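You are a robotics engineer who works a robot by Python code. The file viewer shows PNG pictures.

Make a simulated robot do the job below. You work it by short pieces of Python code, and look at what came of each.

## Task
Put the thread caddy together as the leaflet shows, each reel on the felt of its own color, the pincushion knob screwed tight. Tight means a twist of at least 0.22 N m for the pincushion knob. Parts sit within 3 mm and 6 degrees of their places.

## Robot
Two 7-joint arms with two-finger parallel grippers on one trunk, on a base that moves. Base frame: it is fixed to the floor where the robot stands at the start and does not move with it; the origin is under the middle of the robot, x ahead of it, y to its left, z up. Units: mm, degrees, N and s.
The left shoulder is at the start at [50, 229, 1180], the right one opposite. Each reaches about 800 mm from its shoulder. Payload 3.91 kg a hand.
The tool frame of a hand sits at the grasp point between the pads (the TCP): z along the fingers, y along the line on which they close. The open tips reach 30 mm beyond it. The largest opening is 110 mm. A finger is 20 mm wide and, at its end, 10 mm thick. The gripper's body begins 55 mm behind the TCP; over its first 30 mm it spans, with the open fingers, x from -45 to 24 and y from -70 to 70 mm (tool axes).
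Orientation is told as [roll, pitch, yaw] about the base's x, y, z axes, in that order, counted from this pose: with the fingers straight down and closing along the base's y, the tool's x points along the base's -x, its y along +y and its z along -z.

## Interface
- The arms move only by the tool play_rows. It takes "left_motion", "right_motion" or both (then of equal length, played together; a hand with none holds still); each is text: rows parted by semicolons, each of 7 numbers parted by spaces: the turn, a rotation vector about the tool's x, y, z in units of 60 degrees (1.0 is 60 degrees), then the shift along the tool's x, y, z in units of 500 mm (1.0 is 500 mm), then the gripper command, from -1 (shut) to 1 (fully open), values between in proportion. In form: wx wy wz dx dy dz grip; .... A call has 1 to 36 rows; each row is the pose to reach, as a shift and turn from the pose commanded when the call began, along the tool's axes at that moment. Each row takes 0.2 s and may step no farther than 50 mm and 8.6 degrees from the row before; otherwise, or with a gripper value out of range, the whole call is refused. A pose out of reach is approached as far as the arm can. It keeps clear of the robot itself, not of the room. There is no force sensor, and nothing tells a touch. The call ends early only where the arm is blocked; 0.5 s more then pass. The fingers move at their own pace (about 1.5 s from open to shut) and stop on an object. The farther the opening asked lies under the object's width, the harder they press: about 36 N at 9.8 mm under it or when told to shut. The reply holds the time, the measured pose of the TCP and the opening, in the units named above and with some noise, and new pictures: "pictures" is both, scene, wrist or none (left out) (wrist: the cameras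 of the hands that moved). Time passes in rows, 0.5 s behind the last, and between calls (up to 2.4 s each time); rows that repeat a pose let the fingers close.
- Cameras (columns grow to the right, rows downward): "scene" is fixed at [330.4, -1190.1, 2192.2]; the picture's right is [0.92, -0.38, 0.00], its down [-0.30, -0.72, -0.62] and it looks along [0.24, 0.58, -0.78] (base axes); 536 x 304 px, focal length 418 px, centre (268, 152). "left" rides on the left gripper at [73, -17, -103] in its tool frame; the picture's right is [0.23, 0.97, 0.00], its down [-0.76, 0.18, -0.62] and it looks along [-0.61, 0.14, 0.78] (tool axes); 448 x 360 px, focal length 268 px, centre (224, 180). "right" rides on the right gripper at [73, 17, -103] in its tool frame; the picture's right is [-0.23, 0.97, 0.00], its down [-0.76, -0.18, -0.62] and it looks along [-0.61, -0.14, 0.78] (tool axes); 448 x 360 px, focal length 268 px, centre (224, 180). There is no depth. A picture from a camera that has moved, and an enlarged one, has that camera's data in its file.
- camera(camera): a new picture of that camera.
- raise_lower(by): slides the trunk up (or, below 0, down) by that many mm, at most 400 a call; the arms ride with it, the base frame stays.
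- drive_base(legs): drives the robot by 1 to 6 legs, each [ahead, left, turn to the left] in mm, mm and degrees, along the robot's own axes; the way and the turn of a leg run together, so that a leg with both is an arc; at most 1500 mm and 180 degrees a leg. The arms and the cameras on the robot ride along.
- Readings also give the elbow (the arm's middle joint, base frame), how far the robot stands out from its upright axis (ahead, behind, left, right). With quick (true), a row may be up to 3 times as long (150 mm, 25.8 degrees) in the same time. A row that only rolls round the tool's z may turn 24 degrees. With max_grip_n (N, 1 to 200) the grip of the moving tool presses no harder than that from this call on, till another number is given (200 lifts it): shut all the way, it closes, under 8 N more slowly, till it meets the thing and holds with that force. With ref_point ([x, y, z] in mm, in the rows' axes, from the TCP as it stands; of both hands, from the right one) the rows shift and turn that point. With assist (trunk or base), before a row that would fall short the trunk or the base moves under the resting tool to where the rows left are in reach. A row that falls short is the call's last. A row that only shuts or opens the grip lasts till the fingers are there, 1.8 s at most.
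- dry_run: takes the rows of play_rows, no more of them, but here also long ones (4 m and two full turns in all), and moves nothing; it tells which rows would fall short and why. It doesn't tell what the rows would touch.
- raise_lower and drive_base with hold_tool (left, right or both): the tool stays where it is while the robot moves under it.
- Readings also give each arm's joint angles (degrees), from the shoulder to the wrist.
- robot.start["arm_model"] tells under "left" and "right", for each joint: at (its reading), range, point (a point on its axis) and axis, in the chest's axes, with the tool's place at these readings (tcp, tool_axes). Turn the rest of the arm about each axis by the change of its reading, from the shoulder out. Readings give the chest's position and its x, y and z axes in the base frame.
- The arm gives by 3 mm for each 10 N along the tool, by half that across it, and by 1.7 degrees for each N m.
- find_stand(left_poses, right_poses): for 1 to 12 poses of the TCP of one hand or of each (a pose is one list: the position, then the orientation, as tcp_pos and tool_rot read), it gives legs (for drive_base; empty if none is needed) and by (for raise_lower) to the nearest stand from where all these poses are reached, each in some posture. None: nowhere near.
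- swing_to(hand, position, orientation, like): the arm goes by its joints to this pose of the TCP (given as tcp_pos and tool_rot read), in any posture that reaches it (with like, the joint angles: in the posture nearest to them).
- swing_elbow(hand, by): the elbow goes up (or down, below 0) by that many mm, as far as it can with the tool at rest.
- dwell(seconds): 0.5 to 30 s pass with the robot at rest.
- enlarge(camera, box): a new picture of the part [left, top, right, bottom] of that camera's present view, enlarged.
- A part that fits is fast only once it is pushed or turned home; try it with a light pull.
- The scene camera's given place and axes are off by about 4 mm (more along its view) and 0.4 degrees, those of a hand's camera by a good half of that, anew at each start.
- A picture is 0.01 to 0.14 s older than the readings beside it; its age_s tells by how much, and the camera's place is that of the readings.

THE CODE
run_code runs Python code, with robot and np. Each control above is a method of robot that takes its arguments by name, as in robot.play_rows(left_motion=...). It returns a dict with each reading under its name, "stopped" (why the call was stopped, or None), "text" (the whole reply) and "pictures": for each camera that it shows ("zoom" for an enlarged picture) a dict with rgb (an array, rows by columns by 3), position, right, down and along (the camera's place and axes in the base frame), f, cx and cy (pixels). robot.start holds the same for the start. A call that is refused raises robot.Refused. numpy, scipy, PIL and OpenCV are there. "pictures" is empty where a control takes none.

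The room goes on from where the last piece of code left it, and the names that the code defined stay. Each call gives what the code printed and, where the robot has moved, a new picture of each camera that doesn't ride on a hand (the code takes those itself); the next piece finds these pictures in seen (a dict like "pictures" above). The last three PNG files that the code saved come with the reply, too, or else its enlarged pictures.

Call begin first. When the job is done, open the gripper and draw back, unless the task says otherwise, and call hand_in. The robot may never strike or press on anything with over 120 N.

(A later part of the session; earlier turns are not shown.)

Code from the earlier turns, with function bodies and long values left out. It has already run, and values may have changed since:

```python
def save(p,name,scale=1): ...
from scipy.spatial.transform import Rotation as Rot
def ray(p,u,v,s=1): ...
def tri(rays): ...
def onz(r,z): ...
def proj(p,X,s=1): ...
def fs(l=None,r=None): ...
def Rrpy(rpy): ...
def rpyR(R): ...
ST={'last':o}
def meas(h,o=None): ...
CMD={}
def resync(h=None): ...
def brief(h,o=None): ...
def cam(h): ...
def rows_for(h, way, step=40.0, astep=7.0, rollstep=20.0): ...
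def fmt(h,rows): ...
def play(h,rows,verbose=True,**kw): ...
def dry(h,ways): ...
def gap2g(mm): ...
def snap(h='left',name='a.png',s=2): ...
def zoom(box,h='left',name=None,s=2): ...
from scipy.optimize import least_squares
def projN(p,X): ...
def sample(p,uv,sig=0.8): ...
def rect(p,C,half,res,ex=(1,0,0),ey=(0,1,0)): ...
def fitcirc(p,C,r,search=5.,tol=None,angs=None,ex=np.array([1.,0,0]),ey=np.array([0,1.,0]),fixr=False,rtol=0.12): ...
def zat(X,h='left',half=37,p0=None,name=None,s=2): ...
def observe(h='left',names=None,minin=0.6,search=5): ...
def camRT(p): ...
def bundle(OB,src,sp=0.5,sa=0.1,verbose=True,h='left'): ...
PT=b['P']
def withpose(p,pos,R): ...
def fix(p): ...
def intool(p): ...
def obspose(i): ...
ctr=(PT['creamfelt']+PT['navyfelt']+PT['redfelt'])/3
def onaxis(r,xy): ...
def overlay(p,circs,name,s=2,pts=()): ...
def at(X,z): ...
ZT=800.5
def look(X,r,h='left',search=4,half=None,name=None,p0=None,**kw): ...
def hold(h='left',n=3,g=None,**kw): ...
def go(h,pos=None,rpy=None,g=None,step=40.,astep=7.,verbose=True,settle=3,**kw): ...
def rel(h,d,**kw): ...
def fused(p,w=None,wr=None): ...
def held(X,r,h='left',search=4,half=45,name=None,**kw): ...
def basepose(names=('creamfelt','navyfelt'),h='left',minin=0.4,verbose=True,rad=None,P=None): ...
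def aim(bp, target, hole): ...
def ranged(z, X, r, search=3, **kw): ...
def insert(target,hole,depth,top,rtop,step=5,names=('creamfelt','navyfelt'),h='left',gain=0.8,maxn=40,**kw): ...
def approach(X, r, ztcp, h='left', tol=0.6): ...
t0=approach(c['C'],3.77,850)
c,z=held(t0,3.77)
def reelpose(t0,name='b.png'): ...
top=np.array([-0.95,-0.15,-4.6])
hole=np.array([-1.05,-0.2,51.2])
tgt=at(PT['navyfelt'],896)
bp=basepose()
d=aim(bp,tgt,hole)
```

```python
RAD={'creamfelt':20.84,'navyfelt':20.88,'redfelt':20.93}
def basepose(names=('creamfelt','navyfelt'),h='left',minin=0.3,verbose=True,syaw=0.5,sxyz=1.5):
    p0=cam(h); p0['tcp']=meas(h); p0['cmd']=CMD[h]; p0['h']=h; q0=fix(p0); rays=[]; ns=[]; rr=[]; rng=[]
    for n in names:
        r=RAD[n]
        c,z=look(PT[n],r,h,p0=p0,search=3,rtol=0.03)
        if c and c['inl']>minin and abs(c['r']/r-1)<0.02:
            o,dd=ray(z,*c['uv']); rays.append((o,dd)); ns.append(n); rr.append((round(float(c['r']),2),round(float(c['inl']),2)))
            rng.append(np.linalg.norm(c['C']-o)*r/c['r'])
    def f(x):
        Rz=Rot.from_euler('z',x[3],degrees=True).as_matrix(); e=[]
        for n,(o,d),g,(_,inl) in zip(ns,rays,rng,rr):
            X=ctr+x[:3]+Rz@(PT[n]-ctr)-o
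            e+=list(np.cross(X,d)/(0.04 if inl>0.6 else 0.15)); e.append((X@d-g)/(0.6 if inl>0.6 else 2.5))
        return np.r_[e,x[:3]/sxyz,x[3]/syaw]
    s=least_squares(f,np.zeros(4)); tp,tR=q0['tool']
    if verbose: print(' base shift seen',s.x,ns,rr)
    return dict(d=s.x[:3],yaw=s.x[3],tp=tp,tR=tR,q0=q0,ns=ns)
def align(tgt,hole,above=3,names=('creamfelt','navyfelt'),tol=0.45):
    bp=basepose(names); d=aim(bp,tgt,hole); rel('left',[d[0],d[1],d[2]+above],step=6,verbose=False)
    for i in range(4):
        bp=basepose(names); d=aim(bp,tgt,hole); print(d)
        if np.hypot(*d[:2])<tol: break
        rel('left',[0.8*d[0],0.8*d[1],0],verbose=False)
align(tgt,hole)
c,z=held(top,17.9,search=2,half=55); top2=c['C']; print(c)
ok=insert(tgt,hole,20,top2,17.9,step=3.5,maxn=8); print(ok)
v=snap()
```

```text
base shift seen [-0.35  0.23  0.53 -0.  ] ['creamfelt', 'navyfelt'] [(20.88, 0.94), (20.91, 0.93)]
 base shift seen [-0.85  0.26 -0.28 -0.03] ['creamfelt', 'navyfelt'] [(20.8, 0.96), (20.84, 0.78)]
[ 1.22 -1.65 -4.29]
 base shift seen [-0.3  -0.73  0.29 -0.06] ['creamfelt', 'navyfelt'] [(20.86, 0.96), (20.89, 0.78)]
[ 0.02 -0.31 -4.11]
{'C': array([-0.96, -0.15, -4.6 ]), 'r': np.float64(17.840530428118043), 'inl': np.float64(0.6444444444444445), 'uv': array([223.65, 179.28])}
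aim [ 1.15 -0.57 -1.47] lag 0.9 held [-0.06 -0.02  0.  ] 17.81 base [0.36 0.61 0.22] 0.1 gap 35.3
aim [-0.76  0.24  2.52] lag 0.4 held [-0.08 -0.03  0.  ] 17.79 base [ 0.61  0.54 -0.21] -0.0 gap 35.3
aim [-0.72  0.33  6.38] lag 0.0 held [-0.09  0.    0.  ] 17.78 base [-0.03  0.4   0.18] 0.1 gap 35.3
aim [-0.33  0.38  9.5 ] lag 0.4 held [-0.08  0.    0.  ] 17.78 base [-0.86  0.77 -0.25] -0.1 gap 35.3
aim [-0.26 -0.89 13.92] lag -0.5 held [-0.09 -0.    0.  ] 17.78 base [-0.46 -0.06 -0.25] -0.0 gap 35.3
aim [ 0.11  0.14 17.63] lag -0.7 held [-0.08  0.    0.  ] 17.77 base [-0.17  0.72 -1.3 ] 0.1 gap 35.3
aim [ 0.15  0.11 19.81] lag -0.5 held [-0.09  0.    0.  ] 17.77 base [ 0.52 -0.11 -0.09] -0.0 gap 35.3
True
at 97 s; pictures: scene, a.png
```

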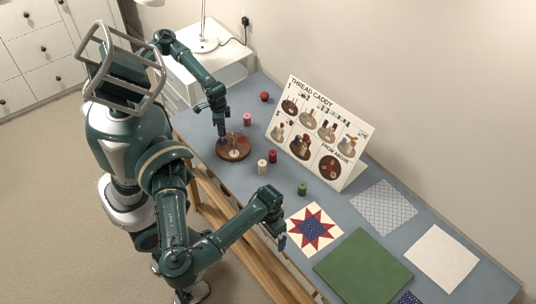

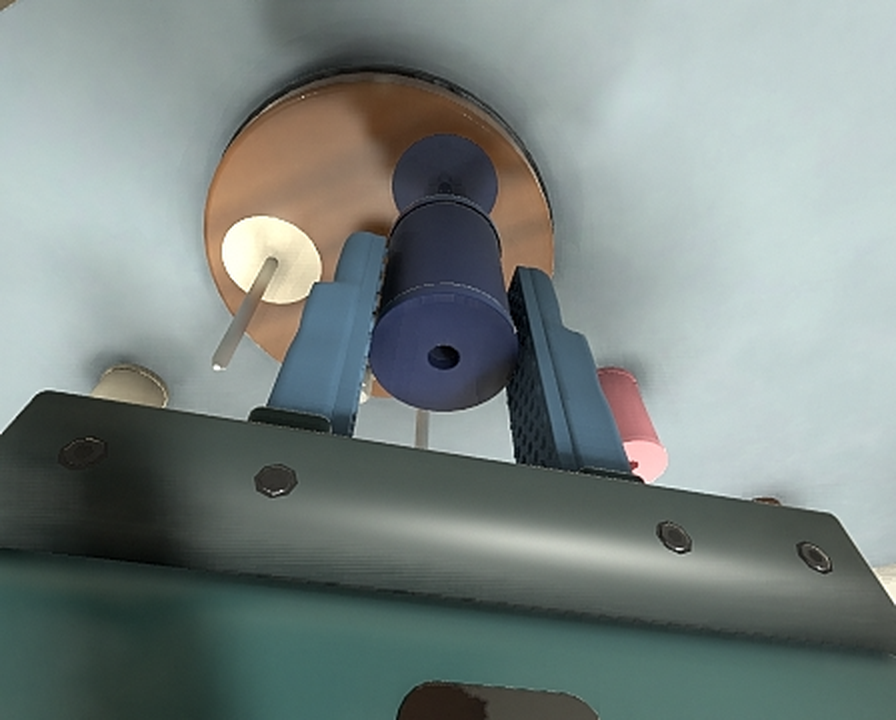

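```python
ok=insert(tgt,hole,70.8,top2,17.9,step=5,maxn=14,gain=0.6); print(ok)
v=snap()
```

```text
aim [ 0.21  0.17 23.78] lag 1.0 held [-0.1  -0.01  0.  ] 17.76 base [ 0.22  0.49 -0.29] 0.0 gap 35.3
aim [ 0.72  0.26 28.32] lag 1.5 held [-0.09  0.01  0.  ] 17.76 base [-1.1  -0.15 -0.48] 0.0 gap 35.3
aim [-0.11  0.57 33.65] lag 1.2 held [-0.08 -0.01  0.  ] 17.76 base [-0.4  -0.79  0.52] 0.0 gap 35.3
aim [ 0.16 -0.79 38.69] lag 1.1 held [-0.05  0.03  0.  ] 17.77 base [-0.34  0.42 -0.51] -0.0 gap 35.3
aim [-0.05  0.32 43.63] lag 1.2 held [0.01 0.02 0.  ] 17.81 base [ 0.09  0.04 -0.13] -0.1 gap 35.3
aim [-0.3  -0.57 49.41] lag 0.4 held [-0.04  0.05  0.  ] 17.77 base [-0.47 -0.1  -0.07] -0.1 gap 35.3
aim [-0.86 -0.17 53.3 ] lag 1.5 held [ 0.05 -0.01  0.  ] 17.84 base [ 0.15  0.63 -0.15] 0.0 gap 35.3
aim [ 0.27 -0.68 58.62] lag 1.2 held [ 0.09 -0.02  0.  ] 17.88 base [-0.04  0.46  0.39] -0.1 gap 35.3
aim [-0.07  0.41 64.15] lag 0.7 held [ 0.09 -0.04  0.  ] 17.89 base [ 0.17 -0.12  0.01] -0.1 gap 35.3
aim [ 0.41 -0.1  67.98] lag 1.8 held [ 0.1  -0.03  0.  ] 17.89 base [ 0.05  0.6  -0.32] -0.0 gap 35.3
aim [ 0.29  0.3  71.38] lag 1.3 held [ 0.1  -0.03  0.  ] 17.89 base [ 0.23  0.15 -0.43] 0.0 gap 35.3
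True
at 109 s; pictures: scene, a.png
```

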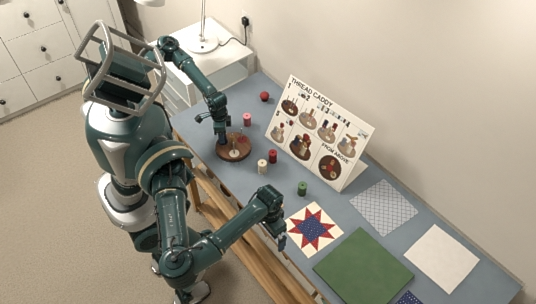

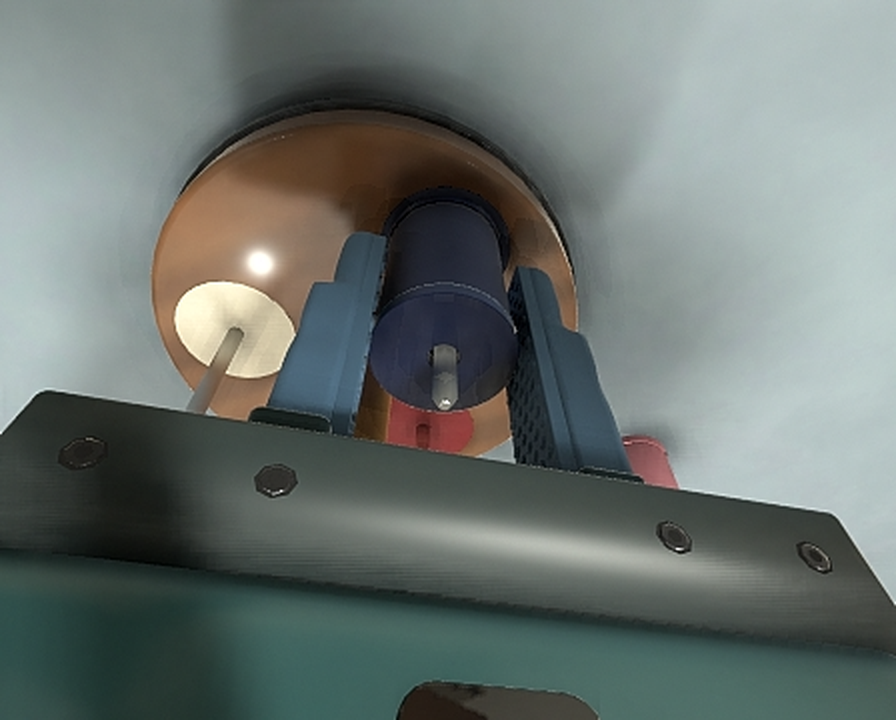

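```python
hold(n=4,g=gap2g(48))
c,z=held(top2,17.9,search=2,half=55); print(c['C']-top2,c['r'])
rel('left',[0,0,45],step=12,settle=0); rel('left',[0,0,65],step=25)
v=snap()
go('left',[600,-44,1000],[0,0,10])
o=robot.drive_base(legs=[[0,-200,0]]); ST['last']=o; resync(); print(o['text'])
v=snap(name='b.png')
```

```text
left pos [591.0, -43.9, 875.6] rot [0.1, -0.2, -19.9] gap 48.3 J [86.9, 23.5, -107.7, 107.0, -98.8, 72.8, -129.2] stop None
  err [ 0.52 -0.59  0.37] [ 0.03 -0.22  0.1 ]
[-0.02 -0.07  0.  ] 17.81023348533984
left pos [589.5, -42.5, 920.2] rot [0.1, -0.2, -19.9] gap 48.3 J [91.2, 24.9, -104.2, 109.8, -93.9, 76.7, -129.3] stop None
  err [-0.98  0.81 -0.03] [ 0.03 -0.22  0.1 ]
left pos [589.9, -40.6, 987.2] rot [0.1, -0.2, -19.9] gap 48.3 J [97.7, 26.1, -99.3, 111.3, -85.8, 82.0, -130.2] stop None
  err [-0.58  2.71  1.97] [ 0.03 -0.22  0.1 ]
left pos [600.3, -43.6, 1002.2] rot [0.2, -0.2, 10.1] gap 48.3 J [99.1, 24.9, -98.3, 108.5, -83.6, 83.3, -102.0] stop None
  err [0.3 0.4 2.2] [ 0.23 -0.16  0.1 ]
time_s: 117.1
left_tcp_pos: [650.7, -236.7, 1000.9]
left_tool_rot: [0.2, -0.2, 10.0]
left_finger_gap: 48.3
left_joint angles: [99.1, 25.0, -98.3, 108.6, -83.7, 83.2, -102.2]
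left_elbow: [519.0, 33.1, 1225.0]
right_tcp_pos: [622.7, -803.2, 1020.0]
right_tool_rot: [0.0, 0.0, 14.9]
right_finger_gap: 109.9
right_joint angles: [83.9, 117.7, -80.2, 125.2, -85.1, 91.9, -172.3]
right_elbow: [338.0, -899.6, 1198.7]
trunk travel left (down, up): [-401.0, 102.0]
robot x, y, heading: [280.4, -383.7, 14.5]
stands out: [441.0, 295.0, 400.0, 570.0]
chest position: [281.5, -384.7, 1180.3]
chest axes: [[0.9672, 0.254, 0.0], [-0.254, 0.9672, 0.0004], [0.0001, -0.0004, 1.0]]
at 117 s; pictures: scene, a.png, b.png
```

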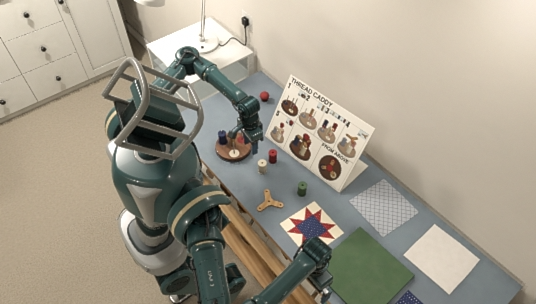

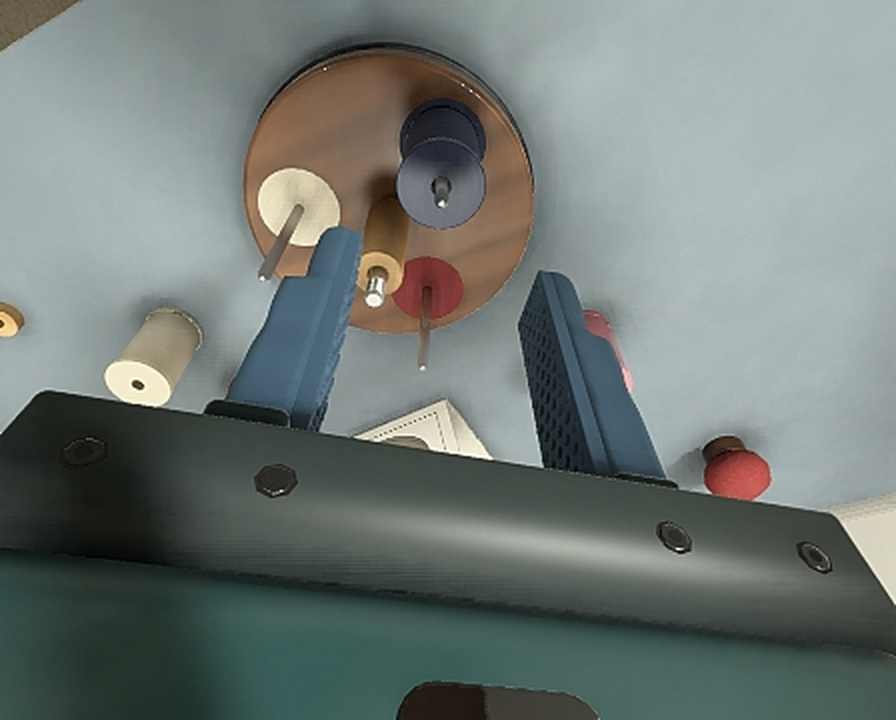

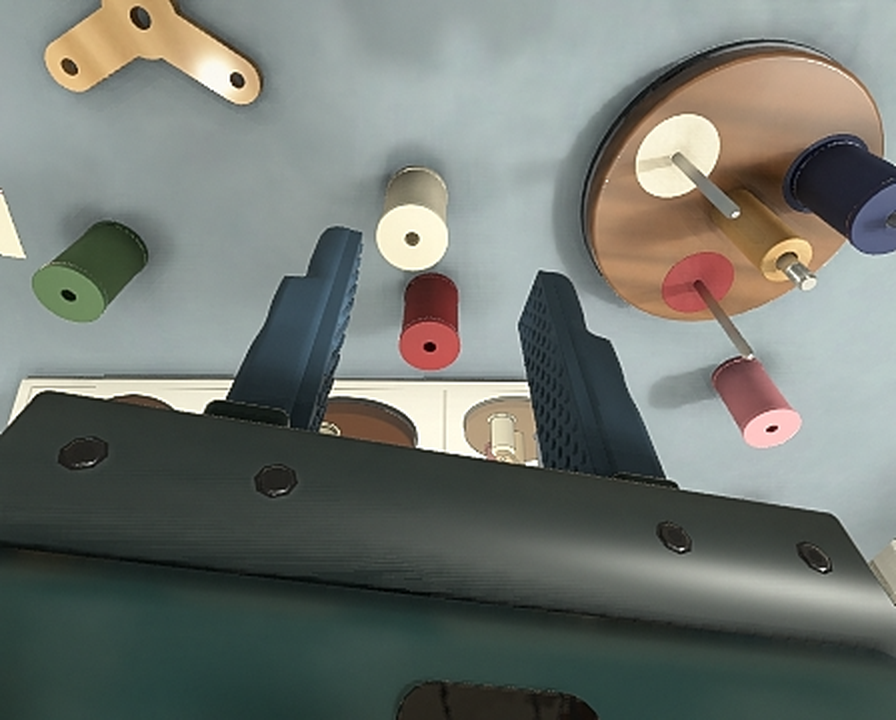

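```python
bp=basepose(('creamfelt','redfelt'),sxyz=5)
q=fix(v); Xr=onz(ray(q,430,346,2),856.5); print(Xr,[onz(ray(q,*uv,2),ZT) for uv in [(22,378),(440,379)]])
c,z=look(Xr,3.77); Xr=c['C']; print(c)
dry('left',[([Xr[0],Xr[1],950],[0,0,20]),([Xr[0],Xr[1],850],[0,0,20]),([Xr[0],Xr[1],975],[0,0,20]),([671,-62,975],[0,0,-20]),([671,-62,875],[0,0,-20])])
go('left',[Xr[0]-15,Xr[1]-5,970],[0,0,20],g=gap2g(62))
go('left',[Xr[0],Xr[1],925])
v=snap(); zs=zoom([220,70,330,200],'scene','b.png')
```

```text
base shift seen [ 0.07 -0.65  0.25 -0.03] ['creamfelt', 'redfelt'] [(20.86, 0.94), (20.98, 0.94)]
[ 755.44 -201.48  856.5 ] [array([ 942.24, -454.45,  800.5 ]), array([ 820.92, -168.09,  800.5 ])]
{'C': array([ 756.31, -201.32,  856.5 ]), 'r': np.float64(3.7526663802801115), 'inl': np.float64(1.0), 'uv': array([223.07, 183.55])}
every row is in reach
left pos [739.4, -207.8, 968.8] rot [-0.2, 0.1, 20.0] gap 62.1 J [94.1, 20.3, -99.6, 86.3, -85.4, 81.9, -109.2] stop None
  err [-1.91 -1.48 -1.2 ] [-0.22  0.03  0.  ]
left pos [754.9, -201.8, 922.6] rot [-0.2, 0.0, 20.0] gap 62.1 J [89.4, 18.4, -101.6, 80.6, -88.4, 78.1, -112.5] stop None
  err [-1.41 -0.48 -2.4 ] [-0.19 -0.07  0.  ]
at 120 s; pictures: scene, a.png, b.png
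```

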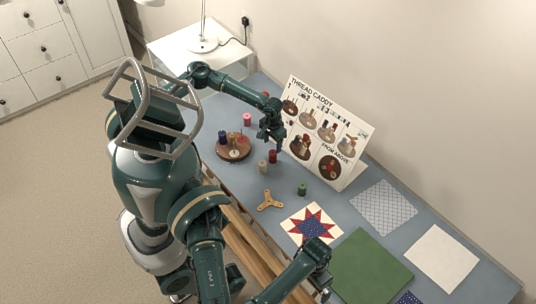

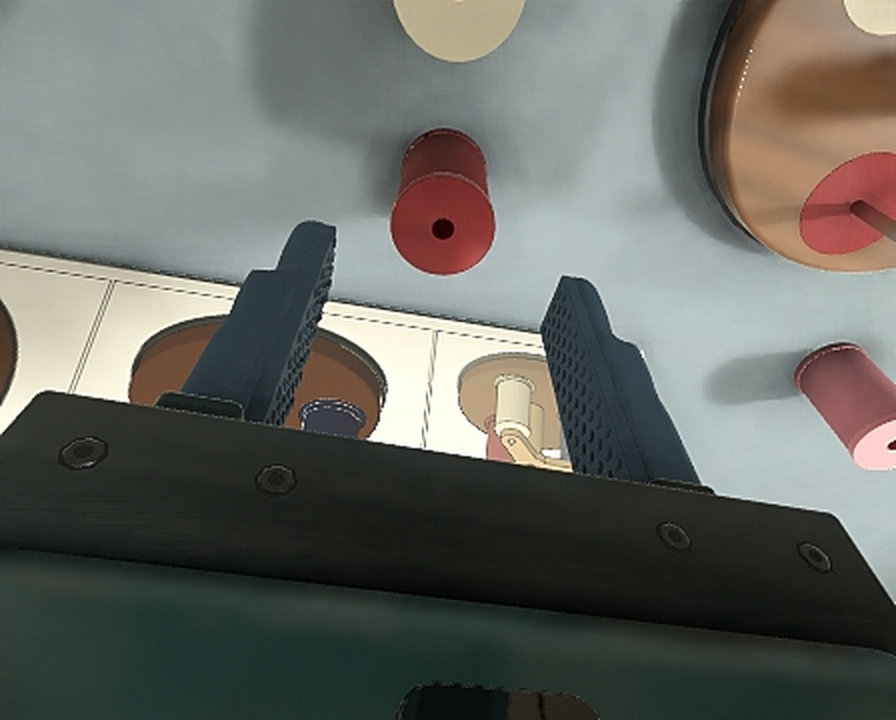

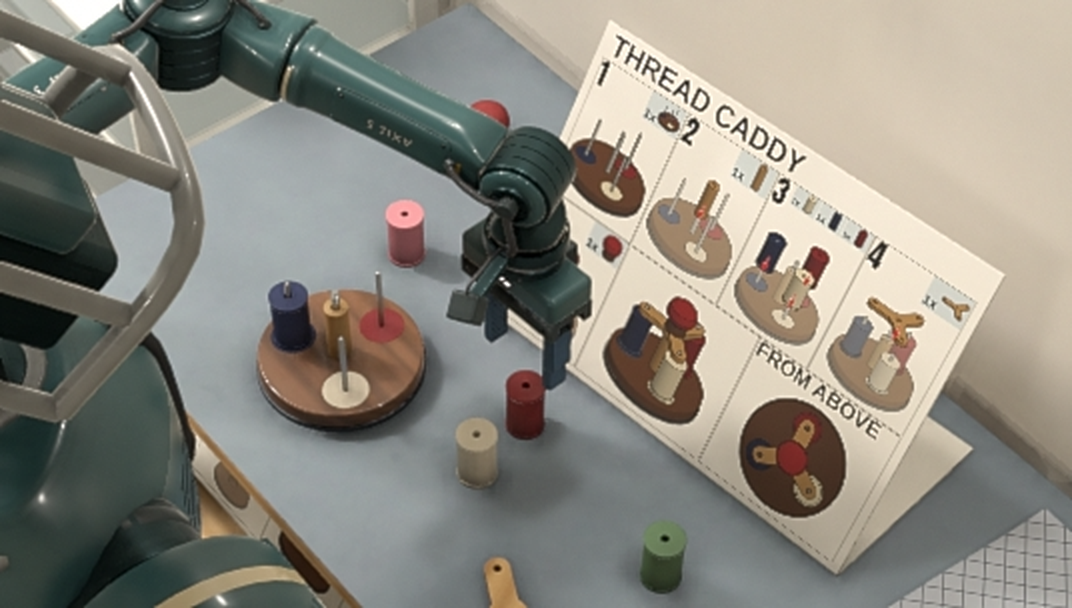

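```python
t0=approach(Xr,3.77,850)
hold(n=1,g=-1,max_grip_n=15); hold(n=3,verbose=False)
c,z=held(t0,3.77); print(c['C'],c['r']); tk=c['C']
rel('left',[0,0,25],step=8,settle=0); rel('left',[0,0,100],step=25)
tr,br=reelpose(t0)
top=(tk+tr)/2; hole=br+(top-tr)*np.array([0.5,0.5,1]); print(top,hole)
go('left',[670.5,-62.3,974],[0,0,-20],step=25)
tgt=at(PT['redfelt'],896); NM=('creamfelt','redfelt')
bp=basepose(NM); print(aim(bp,tgt,hole)); v=snap()
```

```text
left pos [756.4, -201.0, 851.1] rot [-0.2, 0.0, 20.0] gap 62.1 J [82.3, 16.0, -104.5, 75.3, -92.9, 71.9, -114.0] stop None
  err [-0.94  0.97 -1.67] [-0.19 -0.07  0.  ]
offset [-0.93 -0.35  4.58] 3.7331497486879464 0.9333333333333333
offset [-0.96 -0.5   4.28] 3.7322844094474315 0.9333333333333333
offset [0.87 0.32 4.55] 3.763777920539976 1.0
left pos [755.1, -203.1, 852.1] rot [-0.2, 0.0, 20.0] gap 35.1 J [82.3, 16.1, -104.6, 75.6, -93.0, 71.8, -113.7] stop None
  err [-1.23 -0.6  -0.67] [-0.19 -0.07  0.  ]
[-0.86 -0.24 -4.55] 3.7627136083358987
left pos [755.1, -201.6, 878.0] rot [-0.2, 0.0, 20.0] gap 35.1 J [84.8, 17.1, -103.4, 77.9, -91.7, 74.2, -113.0] stop None
  err [-1.23  0.9   0.23] [-0.19 -0.07  0.  ]
left pos [754.2, -201.1, 978.3] rot [-0.2, 0.0, 20.0] gap 35.1 J [94.1, 19.1, -98.6, 82.1, -85.0, 83.1, -112.2] stop None
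  err [-2.13  1.4   0.53] [-0.19 -0.07  0.  ]
top [-1.05 -0.19 -4.39] 1.0
bottom [-1.08  0.01 51.31] 0.9722222222222222
[-0.95 -0.21 -4.47] [-1.03 -0.   51.23]
left pos [668.4, -58.4, 974.2] rot [-0.4, 0.1, -20.3] gap 35.1 J [95.1, 48.3, -100.2, 103.3, -87.8, 83.0, -160.4] stop None
  err [-2.1  3.9  0.2] [-0.34  0.23 -0.3 ]
 base shift seen [-0.12 -0.4  -0.13 -0.13] ['creamfelt', 'redfelt'] [(20.83, 0.62), (20.89, 0.88)]
[  0.69  -2.43 -26.86]
at 132 s; pictures: scene, b.png, a.png
```

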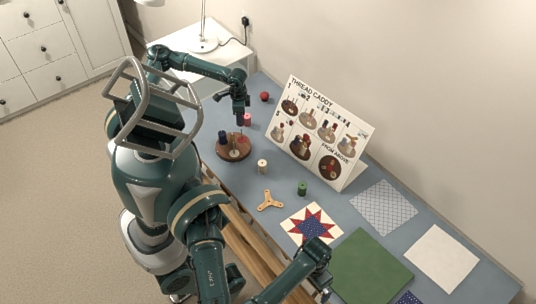

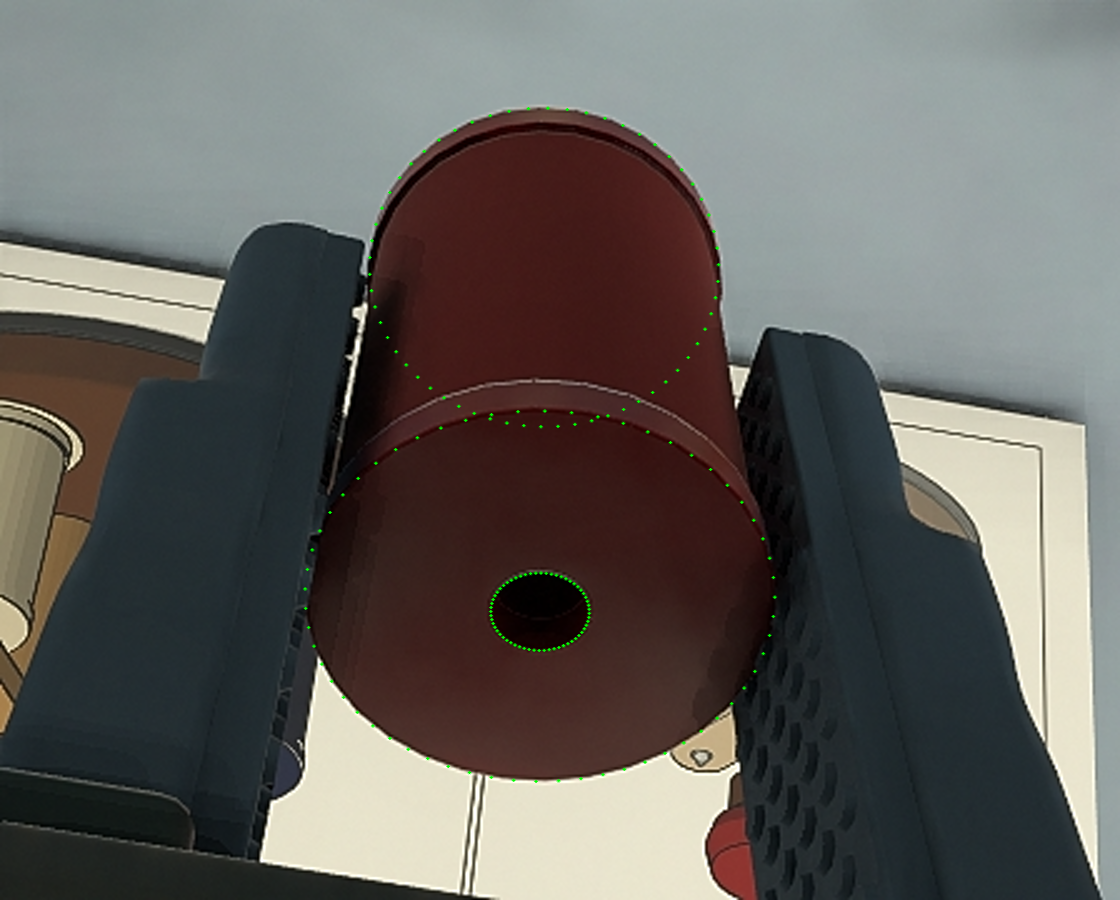

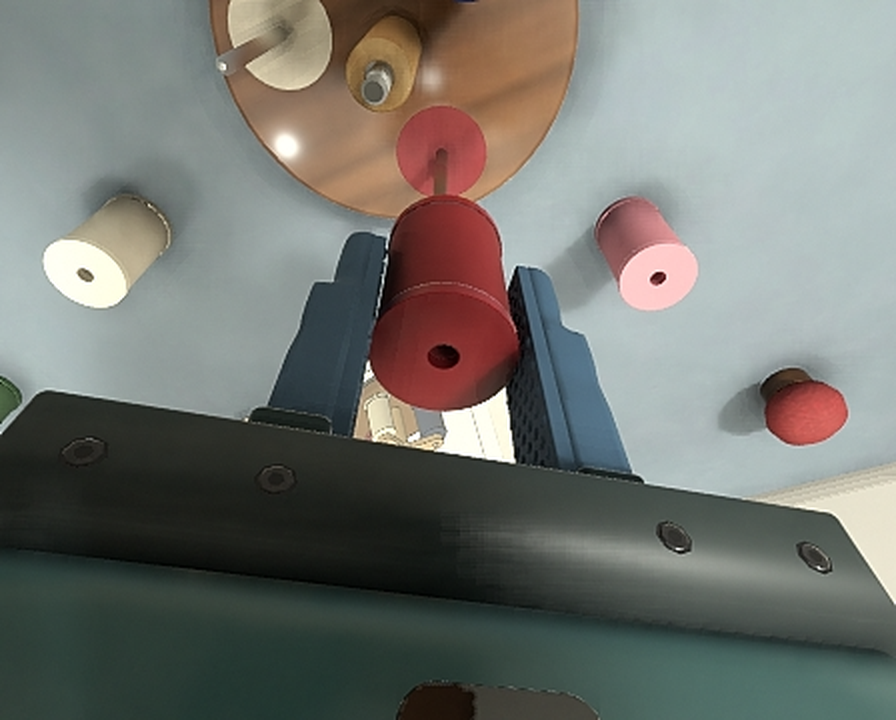

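```python
align(tgt,hole,names=NM)
c,z=held(top,17.9,search=2,half=55); top2=c['C']; print(c)
ok=insert(tgt,hole,20,top2,17.9,step=3.5,maxn=9,names=NM,gain=0.6); print(ok)
if ok: ok=insert(tgt,hole,70.8,top2,17.9,step=5,maxn=14,gain=0.6,names=NM); print(ok)
v=snap()
```

```text
base shift seen [-0.12 -0.4  -0.13 -0.13] ['creamfelt', 'redfelt'] [(20.83, 0.62), (20.89, 0.88)]
 base shift seen [0.45 0.73 0.21 0.06] ['creamfelt', 'redfelt'] [(20.87, 0.63), (20.92, 0.74)]
[-0.21  1.24 -2.35]
 base shift seen [0.46 0.72 0.22 0.06] ['creamfelt', 'redfelt'] [(20.87, 0.63), (20.91, 0.76)]
[-0.26  1.24 -2.45]
 base shift seen [ 0.45 -0.07 -0.01 -0.01] ['creamfelt', 'redfelt'] [(20.83, 0.64), (20.9, 0.76)]
[ 0.36 -0.04 -2.34]
{'C': array([-0.83, -0.19, -4.47]), 'r': np.float64(17.9075217386604), 'inl': np.float64(0.7555555555555555), 'uv': array([223.57, 179.72])}
aim [-0.13  1.14  0.97] lag 0.2 held [-0.03  0.01  0.  ] 17.90 base [-0.18  0.77 -0.01] 0.0 gap 35.1
aim [-0.71 -0.1   4.61] lag 0.0 held [-0.02 -0.01  0.  ] 17.91 base [-0.84  0.18 -0.14] -0.0 gap 35.1
aim [-0.82 -0.06  8.46] lag -0.3 held [-0.02 -0.    0.  ] 17.90 base [-0.16  0.13 -0.28] -0.0 gap 35.1
aim [ 0.17 -0.6  11.3 ] lag 0.4 held [-0.03 -0.    0.  ] 17.90 base [-0.3  -0.27 -0.33] -0.1 gap 35.1
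aim [ 0.07 -0.68 15.46] lag -0.3 held [-0.04 -0.    0.  ] 17.91 base [0.14 0.18 0.65] -0.0 gap 35.1
aim [ 0.25 -0.49 18.72] lag -0.1 held [-0.04 -0.    0.  ] 17.91 base [-0.3   0.75 -0.9 ] -0.1 gap 35.1
aim [-0.19  0.79 20.93] lag -1.0 held [-0.04 -0.    0.  ] 17.91 base [-0.15  0.1   0.41] -0.1 gap 35.1
True
aim [ 0.68  0.52 24.88] lag 1.1 held [-0.04 -0.    0.  ] 17.92 base [ 0.02  0.23 -0.2 ] 0.0 gap 35.1
aim [-0.3   0.7  30.19] lag 0.7 held [-0.04 -0.    0.  ] 17.91 base [ 0.64  0.11 -0.01] -0.0 gap 35.1
aim [ 0.32  0.37 35.56] lag 0.4 held [-0.03 -0.    0.  ] 17.91 base [-0.64  0.26  0.09] 0.0 gap 35.1
aim [ 0.5   0.41 40.04] lag 0.9 held [-0.02 -0.    0.  ] 17.91 base [ 0.21 -0.07 -1.46] -0.0 gap 35.1
aim [ 0.37  0.86 44.93] lag 1.0 held [-0.02  0.    0.  ] 17.91 base [-0.22  0.25 -0.61] -0.0 gap 35.1
aim [-0.16 -0.75 49.06] lag 1.9 held [-0.03  0.    0.  ] 17.90 base [ 0.08  0.43 -1.21] -0.1 gap 35.1
aim [-0.16 -0.59 54.62] lag 1.3 held [-0.01 -0.01  0.  ] 17.90 base [ 0.36  0.47 -1.25] -0.1 gap 35.1
aim [-0.06 -0.52 60.34] lag 0.6 held [-0.02 -0.    0.  ] 17.90 base [ 0.04 -0.92 -0.76] 0.0 gap 35.1
aim [-0.95  0.06 64.92] lag 1.0 held [-0.02  0.    0.  ] 17.90 base [ 0.04 -0.25  0.44] -0.0 gap 35.1
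aim [ 0.56  0.56 70.11] lag 0.8 held [-0.03  0.    0.  ] 17.89 base [-0.35 -0.15 -0.43] -0.1 gap 35.1
aim [-0.74 -0.07 71.19] lag 0.4 held [-0.05  0.01  0.  ] 17.88 base [-0.15  0.04 -0.44] -0.0 gap 35.1
True
at 153 s; pictures: scene, a.png
```

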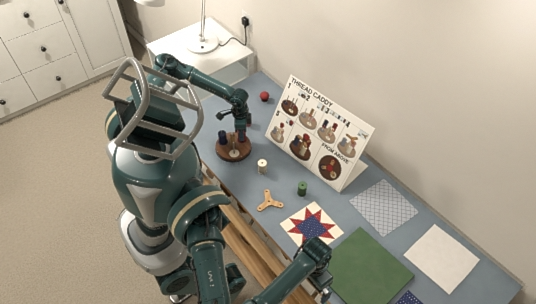

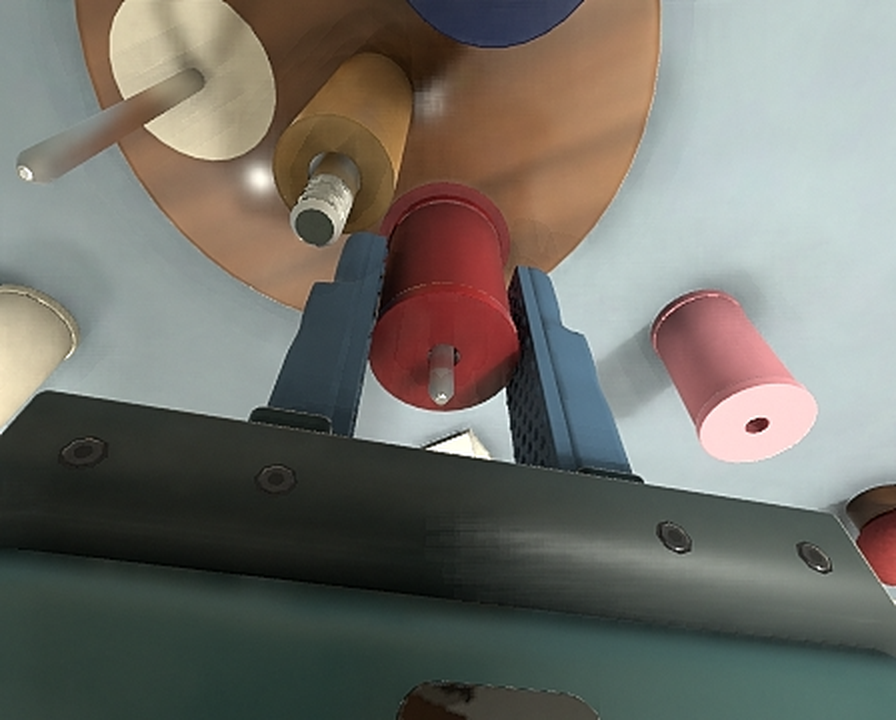

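```python
zt=zoom([125,65,200,130],name='b.png')
hold(n=4,g=gap2g(48),verbose=False)
c,z=held(top2,17.9,search=2,half=55); print(c['C']-top2,c['r'])
rel('left',[0,0,45],step=12,settle=0); rel('left',[0,0,55],step=25)
go('left',[620,-100,985],[0,0,40],g=gap2g(62))
v=snap()
bp=basepose(('creamfelt',))
for n,X in (('navytop',at(PT['navyfelt'],881)),('redtop',at(PT['redfelt'],881))):
    c,z=look(X,17.9); print(n,c)
dry('left',[([696,-234,950],[0,0,40]),([696,-234,850],[0,0,40]),([696,-234,975],[0,0,40]),([615,-121,975],[0,0,50]),([615,-121,875],[0,0,50])])
```

```text
[ 0.02 -0.19  0.  ] 17.89387635513458
left pos [669.4, -61.2, 921.1] rot [-0.2, 0.2, -20.1] gap 48.2 J [90.8, 47.1, -103.8, 102.1, -91.9, 77.0, -159.8] stop None
  err [-1.29  0.6  -1.07] [-0.12  0.26 -0.1 ]
left pos [670.6, -61.5, 976.4] rot [-0.4, 0.2, -20.1] gap 48.2 J [95.8, 48.1, -100.3, 103.4, -87.2, 83.3, -160.1] stop None
  err [-0.09  0.3  -0.77] [-0.31  0.33 -0.1 ]
left pos [619.6, -98.3, 984.6] rot [0.1, 0.3, 40.1] gap 61.9 J [97.9, 50.3, -101.1, 117.0, -87.6, 83.3, -88.6] stop None
  err [-0.4  1.7 -0.4] [-0.12  0.29  0.1 ]
 base shift seen [-0.53 -0.55  0.09 -0.04] ['creamfelt'] [(20.85, 0.91)]
navytop {'C': array([590.74, -44.73, 881.  ]), 'r': np.float64(17.804506017506284), 'inl': np.float64(0.7555555555555555), 'uv': array([227.35, 173.37])}
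redtop {'C': array([670.81, -63.03, 881.  ]), 'r': np.float64(17.813718768431485), 'inl': np.float64(0.9666666666666667), 'uv': array([221.07, 177.07])}
every row is in reach
at 159 s; pictures: scene, b.png, a.png
```

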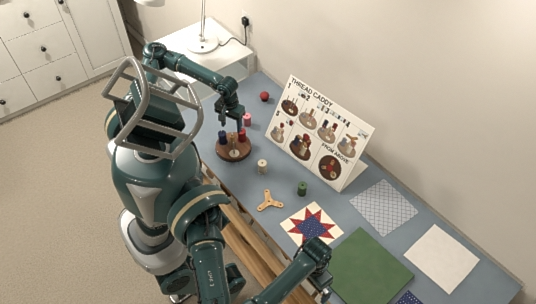

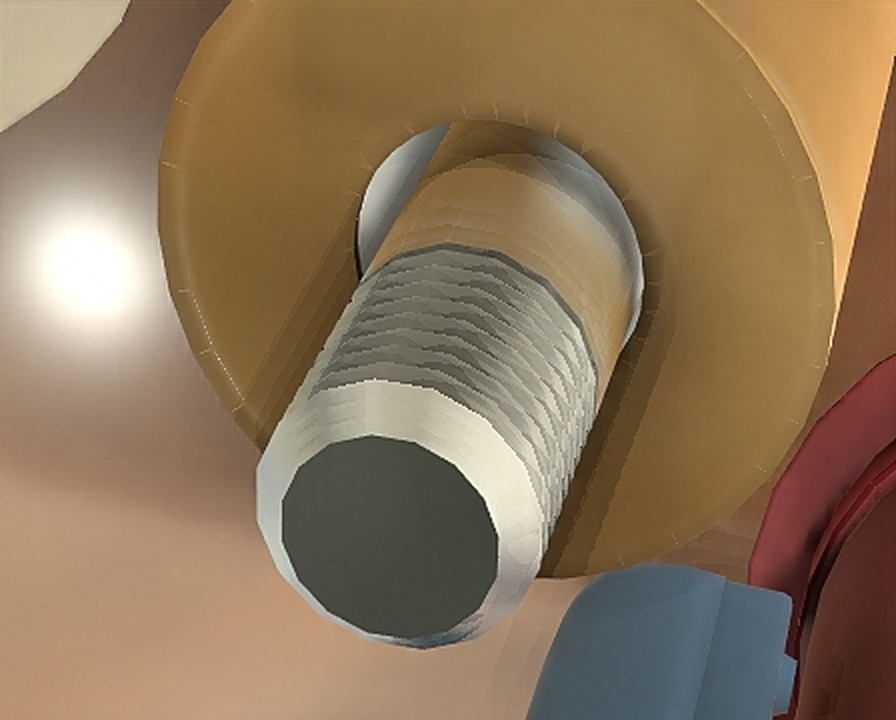

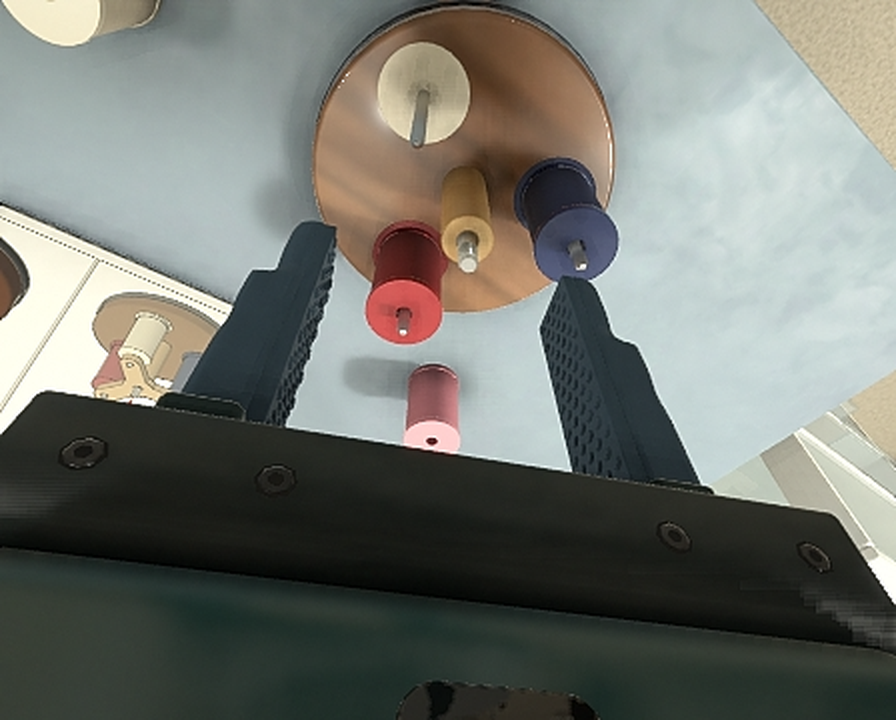

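```python
go('left',[696,-234,975],[0,0,35]); go('left',[696,-234,925])
t0=approach(PT['cream'],3.77,850,tol=0.9)
hold(n=1,g=-1,max_grip_n=15); hold(n=3,verbose=False)
c,z=held(t0,3.77); print(c['C'],c['r']); tk=c['C']
rel('left',[0,0,25],step=8,settle=0); rel('left',[0,0,100],step=25)
tr,br=reelpose(t0)
top=(tk+tr)/2; hole=br+(top-tr)*np.array([0.5,0.5,1]); print(top,hole)
go('left',[615,-121.5,974],[0,0,45],step=25)
tgt=at(PT['creamfelt'],896); NM=('creamfelt',)
bp=basepose(NM); print(aim(bp,tgt,hole)); v=snap()
```

```text
left pos [695.6, -233.9, 976.7] rot [0.2, 0.2, 35.0] gap 61.9 J [95.8, 21.1, -99.7, 97.4, -85.3, 81.9, -84.2] stop None
  err [-0.4  0.1  1.7] [ 0.05  0.28 -0.  ]
left pos [694.6, -235.0, 923.7] rot [0.2, 0.2, 35.0] gap 61.9 J [90.7, 20.2, -102.9, 96.1, -90.5, 77.4, -83.9] stop None
  err [-1.4 -1.  -1.3] [ 0.05  0.28 -0.  ]
left pos [697.0, -236.3, 851.3] rot [0.0, 0.2, 35.0] gap 61.9 J [83.3, 18.0, -107.0, 91.0, -96.9, 71.3, -84.6] stop None
  err [-0.1  -1.72 -0.15] [-0.11  0.16  0.  ]
offset [0.45 0.54 5.63] 3.7607393343711952 0.9444444444444444
left pos [697.1, -236.3, 851.5] rot [0.0, 0.2, 35.0] gap 35.3 J [83.3, 18.0, -107.0, 91.0, -96.9, 71.3, -84.6] stop None
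  err [-0.   -1.72  0.05] [-0.11  0.16  0.  ]
[-0.38 -0.24 -5.63] 3.7507661987143854
left pos [695.3, -234.8, 874.8] rot [0.0, 0.2, 35.0] gap 35.3 J [85.6, 19.0, -105.5, 92.9, -95.0, 73.4, -84.5] stop None
  err [-1.8  -0.22 -1.65] [-0.11  0.16  0.  ]
left pos [696.4, -235.1, 977.7] rot [0.0, 0.2, 35.0] gap 35.3 J [95.0, 21.1, -98.8, 97.1, -85.9, 82.6, -84.4] stop None
  err [-0.7  -0.52  1.25] [-0.11  0.16  0.  ]
top [-1.13 -0.06 -4.68] 1.0
bottom [-2.51  0.17 51.02] 0.9166666666666666
[-0.76 -0.15 -5.16] [-2.32  0.12 50.54]
left pos [612.6, -117.6, 972.5] rot [0.0, 0.2, 44.7] gap 35.3 J [97.6, 48.0, -102.7, 119.3, -88.9, 81.3, -79.3] stop None
  err [-2.4  3.9 -1.5] [-0.14  0.14 -0.3 ]
 base shift seen [ 0.09  0.51  0.16 -0.  ] ['creamfelt'] [(20.85, 0.96)]
[  1.51  -4.26 -25.68]
at 171 s; pictures: scene, b.png, a.png
```

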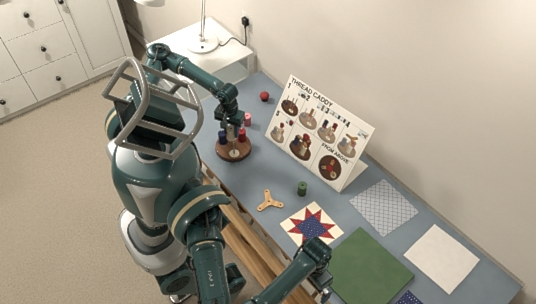

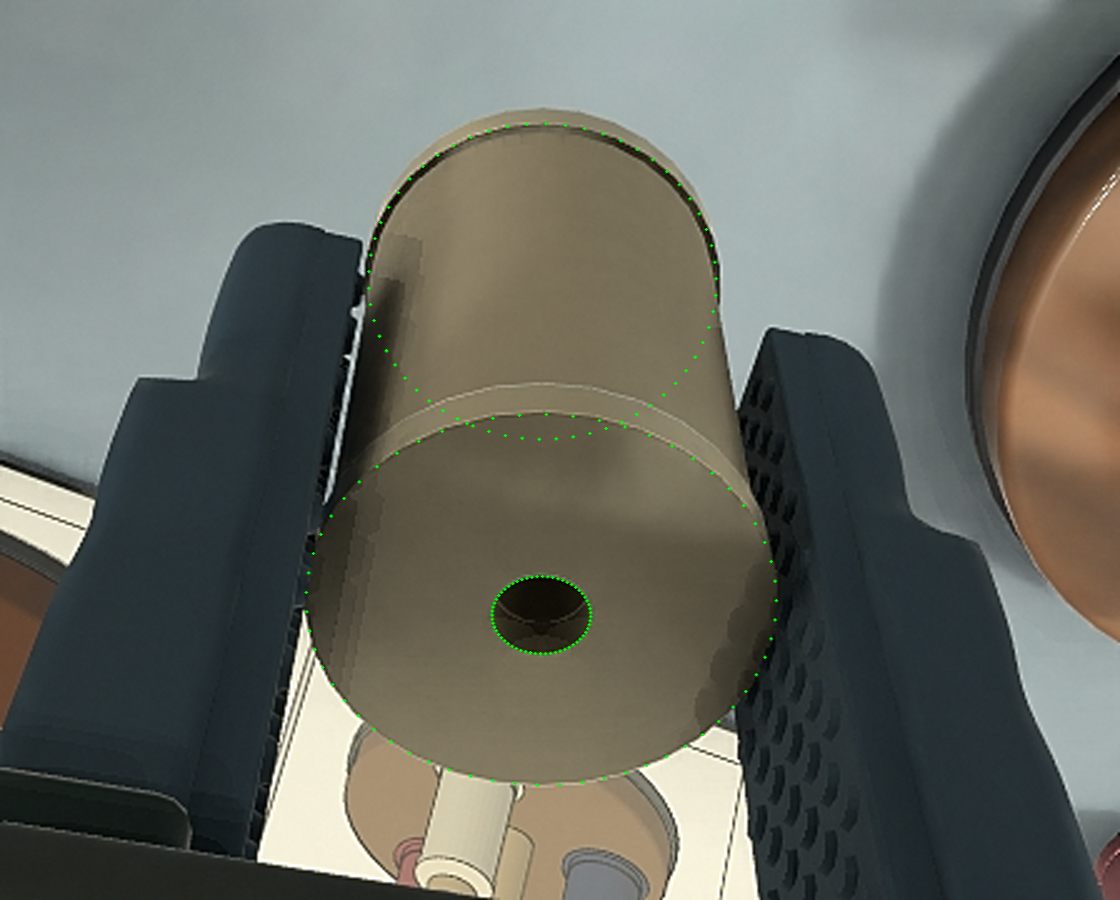

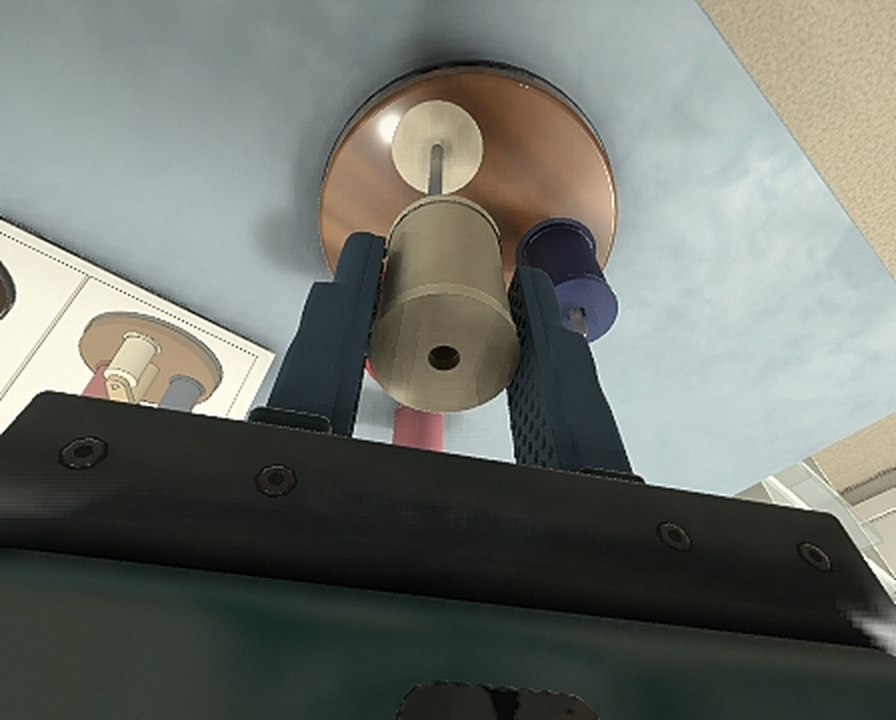

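```python
hole=np.array([-0.9,-0.05,50.6])
align(tgt,hole,names=NM)
c,z=held(top,17.9,search=2,half=55); top2=c['C']; print(c)
ok=insert(tgt,hole,20,top2,17.9,step=3.5,maxn=9,names=NM,gain=0.6); print(ok)
if ok: ok=insert(tgt,hole,70.8,top2,17.9,step=5,maxn=14,gain=0.6,names=NM); print(ok)
v=snap()
```

```text
base shift seen [ 0.09  0.51  0.16 -0.  ] ['creamfelt'] [(20.85, 0.96)]
 base shift seen [-0.37 -0.35  0.11 -0.03] ['creamfelt'] [(20.85, 0.78)]
[-2.4   0.87 -4.01]
 base shift seen [ 0.35  0.6  -0.36  0.02] ['creamfelt'] [(20.8, 0.73)]
[-0.21  1.73 -3.48]
 base shift seen [ 0.1  -0.21  0.06  0.01] ['creamfelt'] [(20.85, 0.78)]
[-0.84  0.28 -3.84]
 base shift seen [-0.32 -0.43 -0.18 -0.02] ['creamfelt'] [(20.82, 0.8)]
[-0.43 -0.51 -4.12]
{'C': array([-0.72, -0.2 , -5.16]), 'r': np.float64(17.923996331970756), 'inl': np.float64(0.7888888888888889), 'uv': array([223.6, 180.6])}
aim [ 0.8   0.09 -1.38] lag 0.9 held [-0.02  0.01  0.  ] 17.93 base [-0.28  0.83  0.65] -0.0 gap 35.3
aim [ 0.13 -0.29  2.4 ] lag 0.6 held [-0.01  0.01  0.  ] 17.92 base [-0.15 -0.65 -0.39] 0.0 gap 35.3
aim [-0.01  0.74  6.21] lag 0.3 held [-0.01  0.01  0.  ] 17.92 base [-0.15  0.3   0.1 ] -0.0 gap 35.3
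aim [ 0.59 -0.98 10.18] lag -0.2 held [-0.02  0.01  0.  ] 17.93 base [-0.31 -0.13 -0.38] -0.0 gap 35.3
aim [ 0.25  0.85 13.9 ] lag -0.4 held [-0.02  0.02  0.  ] 17.93 base [0.05 0.3  0.18] -0.0 gap 35.3
aim [-0.28 -0.07 16.13] lag 0.9 held [-0.03  0.02  0.  ] 17.93 base [ 0.5  -0.82 -0.67] 0.1 gap 35.3
aim [-0.14  0.38 20.25] lag 0.2 held [-0.04  0.03  0.  ] 17.94 base [ 0.2   0.09 -0.06] 0.0 gap 35.3
True
aim [ 0.82  0.38 24.87] lag 0.4 held [-0.04  0.03  0.  ] 17.94 base [ 0.17 -0.29  0.04] 0.0 gap 35.3
aim [-0.69 -0.2  29.91] lag 0.3 held [-0.05  0.04  0.  ] 17.95 base [-0.1   0.27 -0.55] -0.0 gap 35.3
aim [-0.2  -0.49 35.12] lag 0.1 held [-0.04  0.04  0.  ] 17.95 base [-0.42 -0.36 -0.03] -0.0 gap 35.3
aim [ 0.44 -0.63 40.25] lag 0.0 held [-0.04  0.04  0.  ] 17.95 base [-0.32 -0.28 -0.34] -0.0 gap 35.3
aim [ 0.21 -0.77 45.55] lag -0.3 held [-0.05  0.05  0.  ] 17.95 base [-0.39 -0.68  0.2 ] -0.0 gap 35.3
aim [-0.44  0.2  50.44] lag -0.2 held [-0.05  0.05  0.  ] 17.95 base [-0.31 -0.76 -0.49] -0.0 gap 35.3
aim [-0.25  0.38 55.59] lag -0.3 held [-0.05  0.06  0.  ] 17.95 base [-0.97 -0.36  0.01] -0.1 gap 35.3
aim [ 0.33  0.78 59.86] lag 0.4 held [-0.05  0.05  0.  ] 17.95 base [-0.36  0.62  0.16] -0.0 gap 35.3
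aim [-0.19 -0.39 65.39] lag -0.1 held [-0.05  0.05  0.  ] 17.95 base [-0.15 -0.07 -0.27] -0.0 gap 35.3
aim [ 0.01  0.01 70.14] lag 0.1 held [-0.05  0.05  0.  ] 17.95 base [-0.2  -0.74 -0.26] -0.0 gap 35.3
aim [-0.02 -0.02 70.02] lag 0.9 held [-0.05  0.05  0.  ] 17.95 base [-0.16 -0.76 -0.22] 0.0 gap 35.3
aim [-0.7   0.07 71.48] lag 0.2 held [-0.05  0.05  0.  ] 17.95 base [0.65 0.23 0.31] 0.1 gap 35.3
True
at 195 s; pictures: scene, a.png
```

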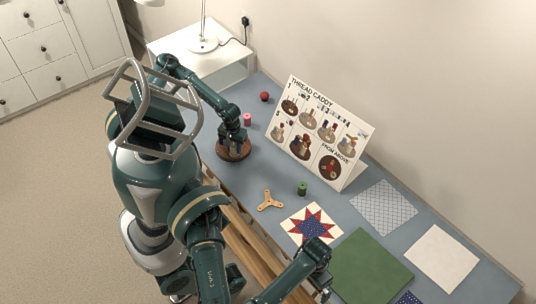

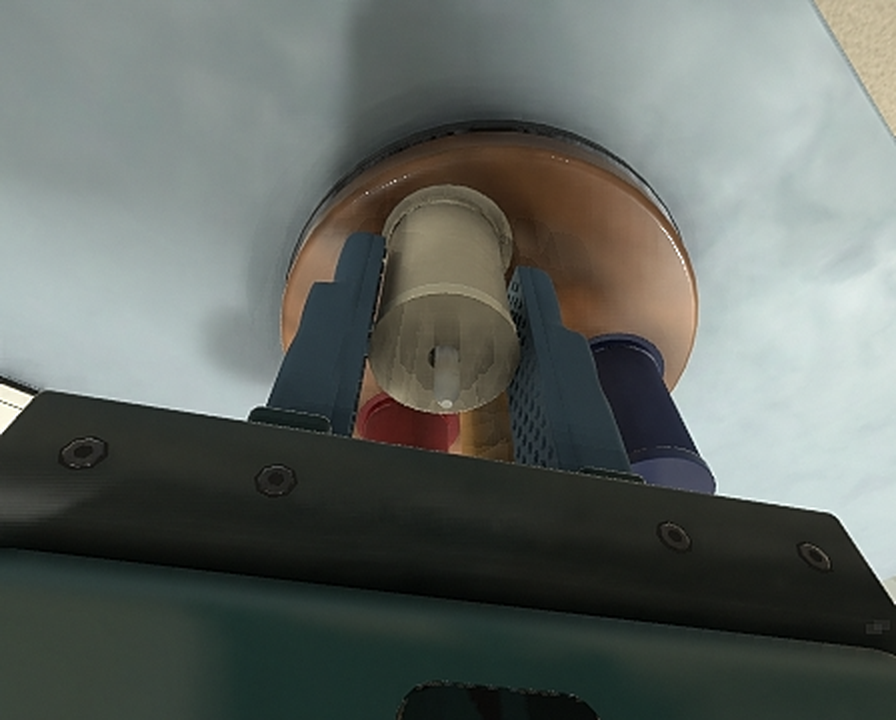

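```python
hold(n=4,g=gap2g(48),verbose=False)
c,z=held(top2,17.9,search=2,half=55); print(c['C']-top2,c['r'])
rel('left',[0,0,45],step=12,settle=0); rel('left',[0,0,50],step=25)
go('left',[610,-85,975],[0,0,16.8],g=gap2g(80))
v=snap(); zr=zoom([130,0,320,190],name='b.png',s=2.5)
for n in ('creamfelt','navyfelt','redfelt'):
    c,z=look(at(PT[n],881),17.9); print(n,c['C']-PT[n],c['r'],c['inl'])
dry('left',[([650,-385,960],[0,0,15]),([666,-385,830],[0,0,15])])
go('left',[650,-385,960],[0,0,15])
v=snap(name='c.png')
```

```text
[-0.08 -0.11  0.  ] 17.93307363153155
left pos [614.9, -120.7, 921.6] rot [0.0, 0.2, 44.7] gap 48.3 J [92.2, 46.4, -105.9, 117.4, -95.3, 76.5, -78.5] stop None
  err [-0.17  1.76  1.17] [-0.14  0.14 -0.3 ]
left pos [614.3, -121.0, 972.9] rot [0.0, 0.2, 44.7] gap 48.3 J [97.0, 47.5, -101.8, 118.9, -89.0, 81.8, -79.1] stop None
  err [-0.77  1.46  2.47] [-0.14  0.14 -0.3 ]
left pos [609.3, -84.1, 974.9] rot [-0.3, 0.1, 16.7] gap 80.3 J [98.0, 53.8, -102.5, 118.8, -88.5, 82.2, -113.6] stop None
  err [-0.7  0.9 -0.1] [-0.32  0.01 -0.1 ]
creamfelt [-0.1  -0.05 56.1 ] 17.83025867591257 0.8888888888888888
navyfelt [-1.24 -0.22 56.11] 17.79336193282673 0.9
redfelt [-0.32  0.03 56.16] 17.80853108557808 0.9444444444444444
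every row is in reach
left pos [648.2, -381.5, 958.5] rot [-0.2, 0.4, 14.9] gap 80.3 J [91.5, -0.4, -98.2, 94.3, -88.8, 81.5, -85.4] stop None
  err [-1.8  3.5 -1.5] [-0.3   0.33 -0.1 ]
at 203 s; pictures: scene, a.png, b.png, c.png
```

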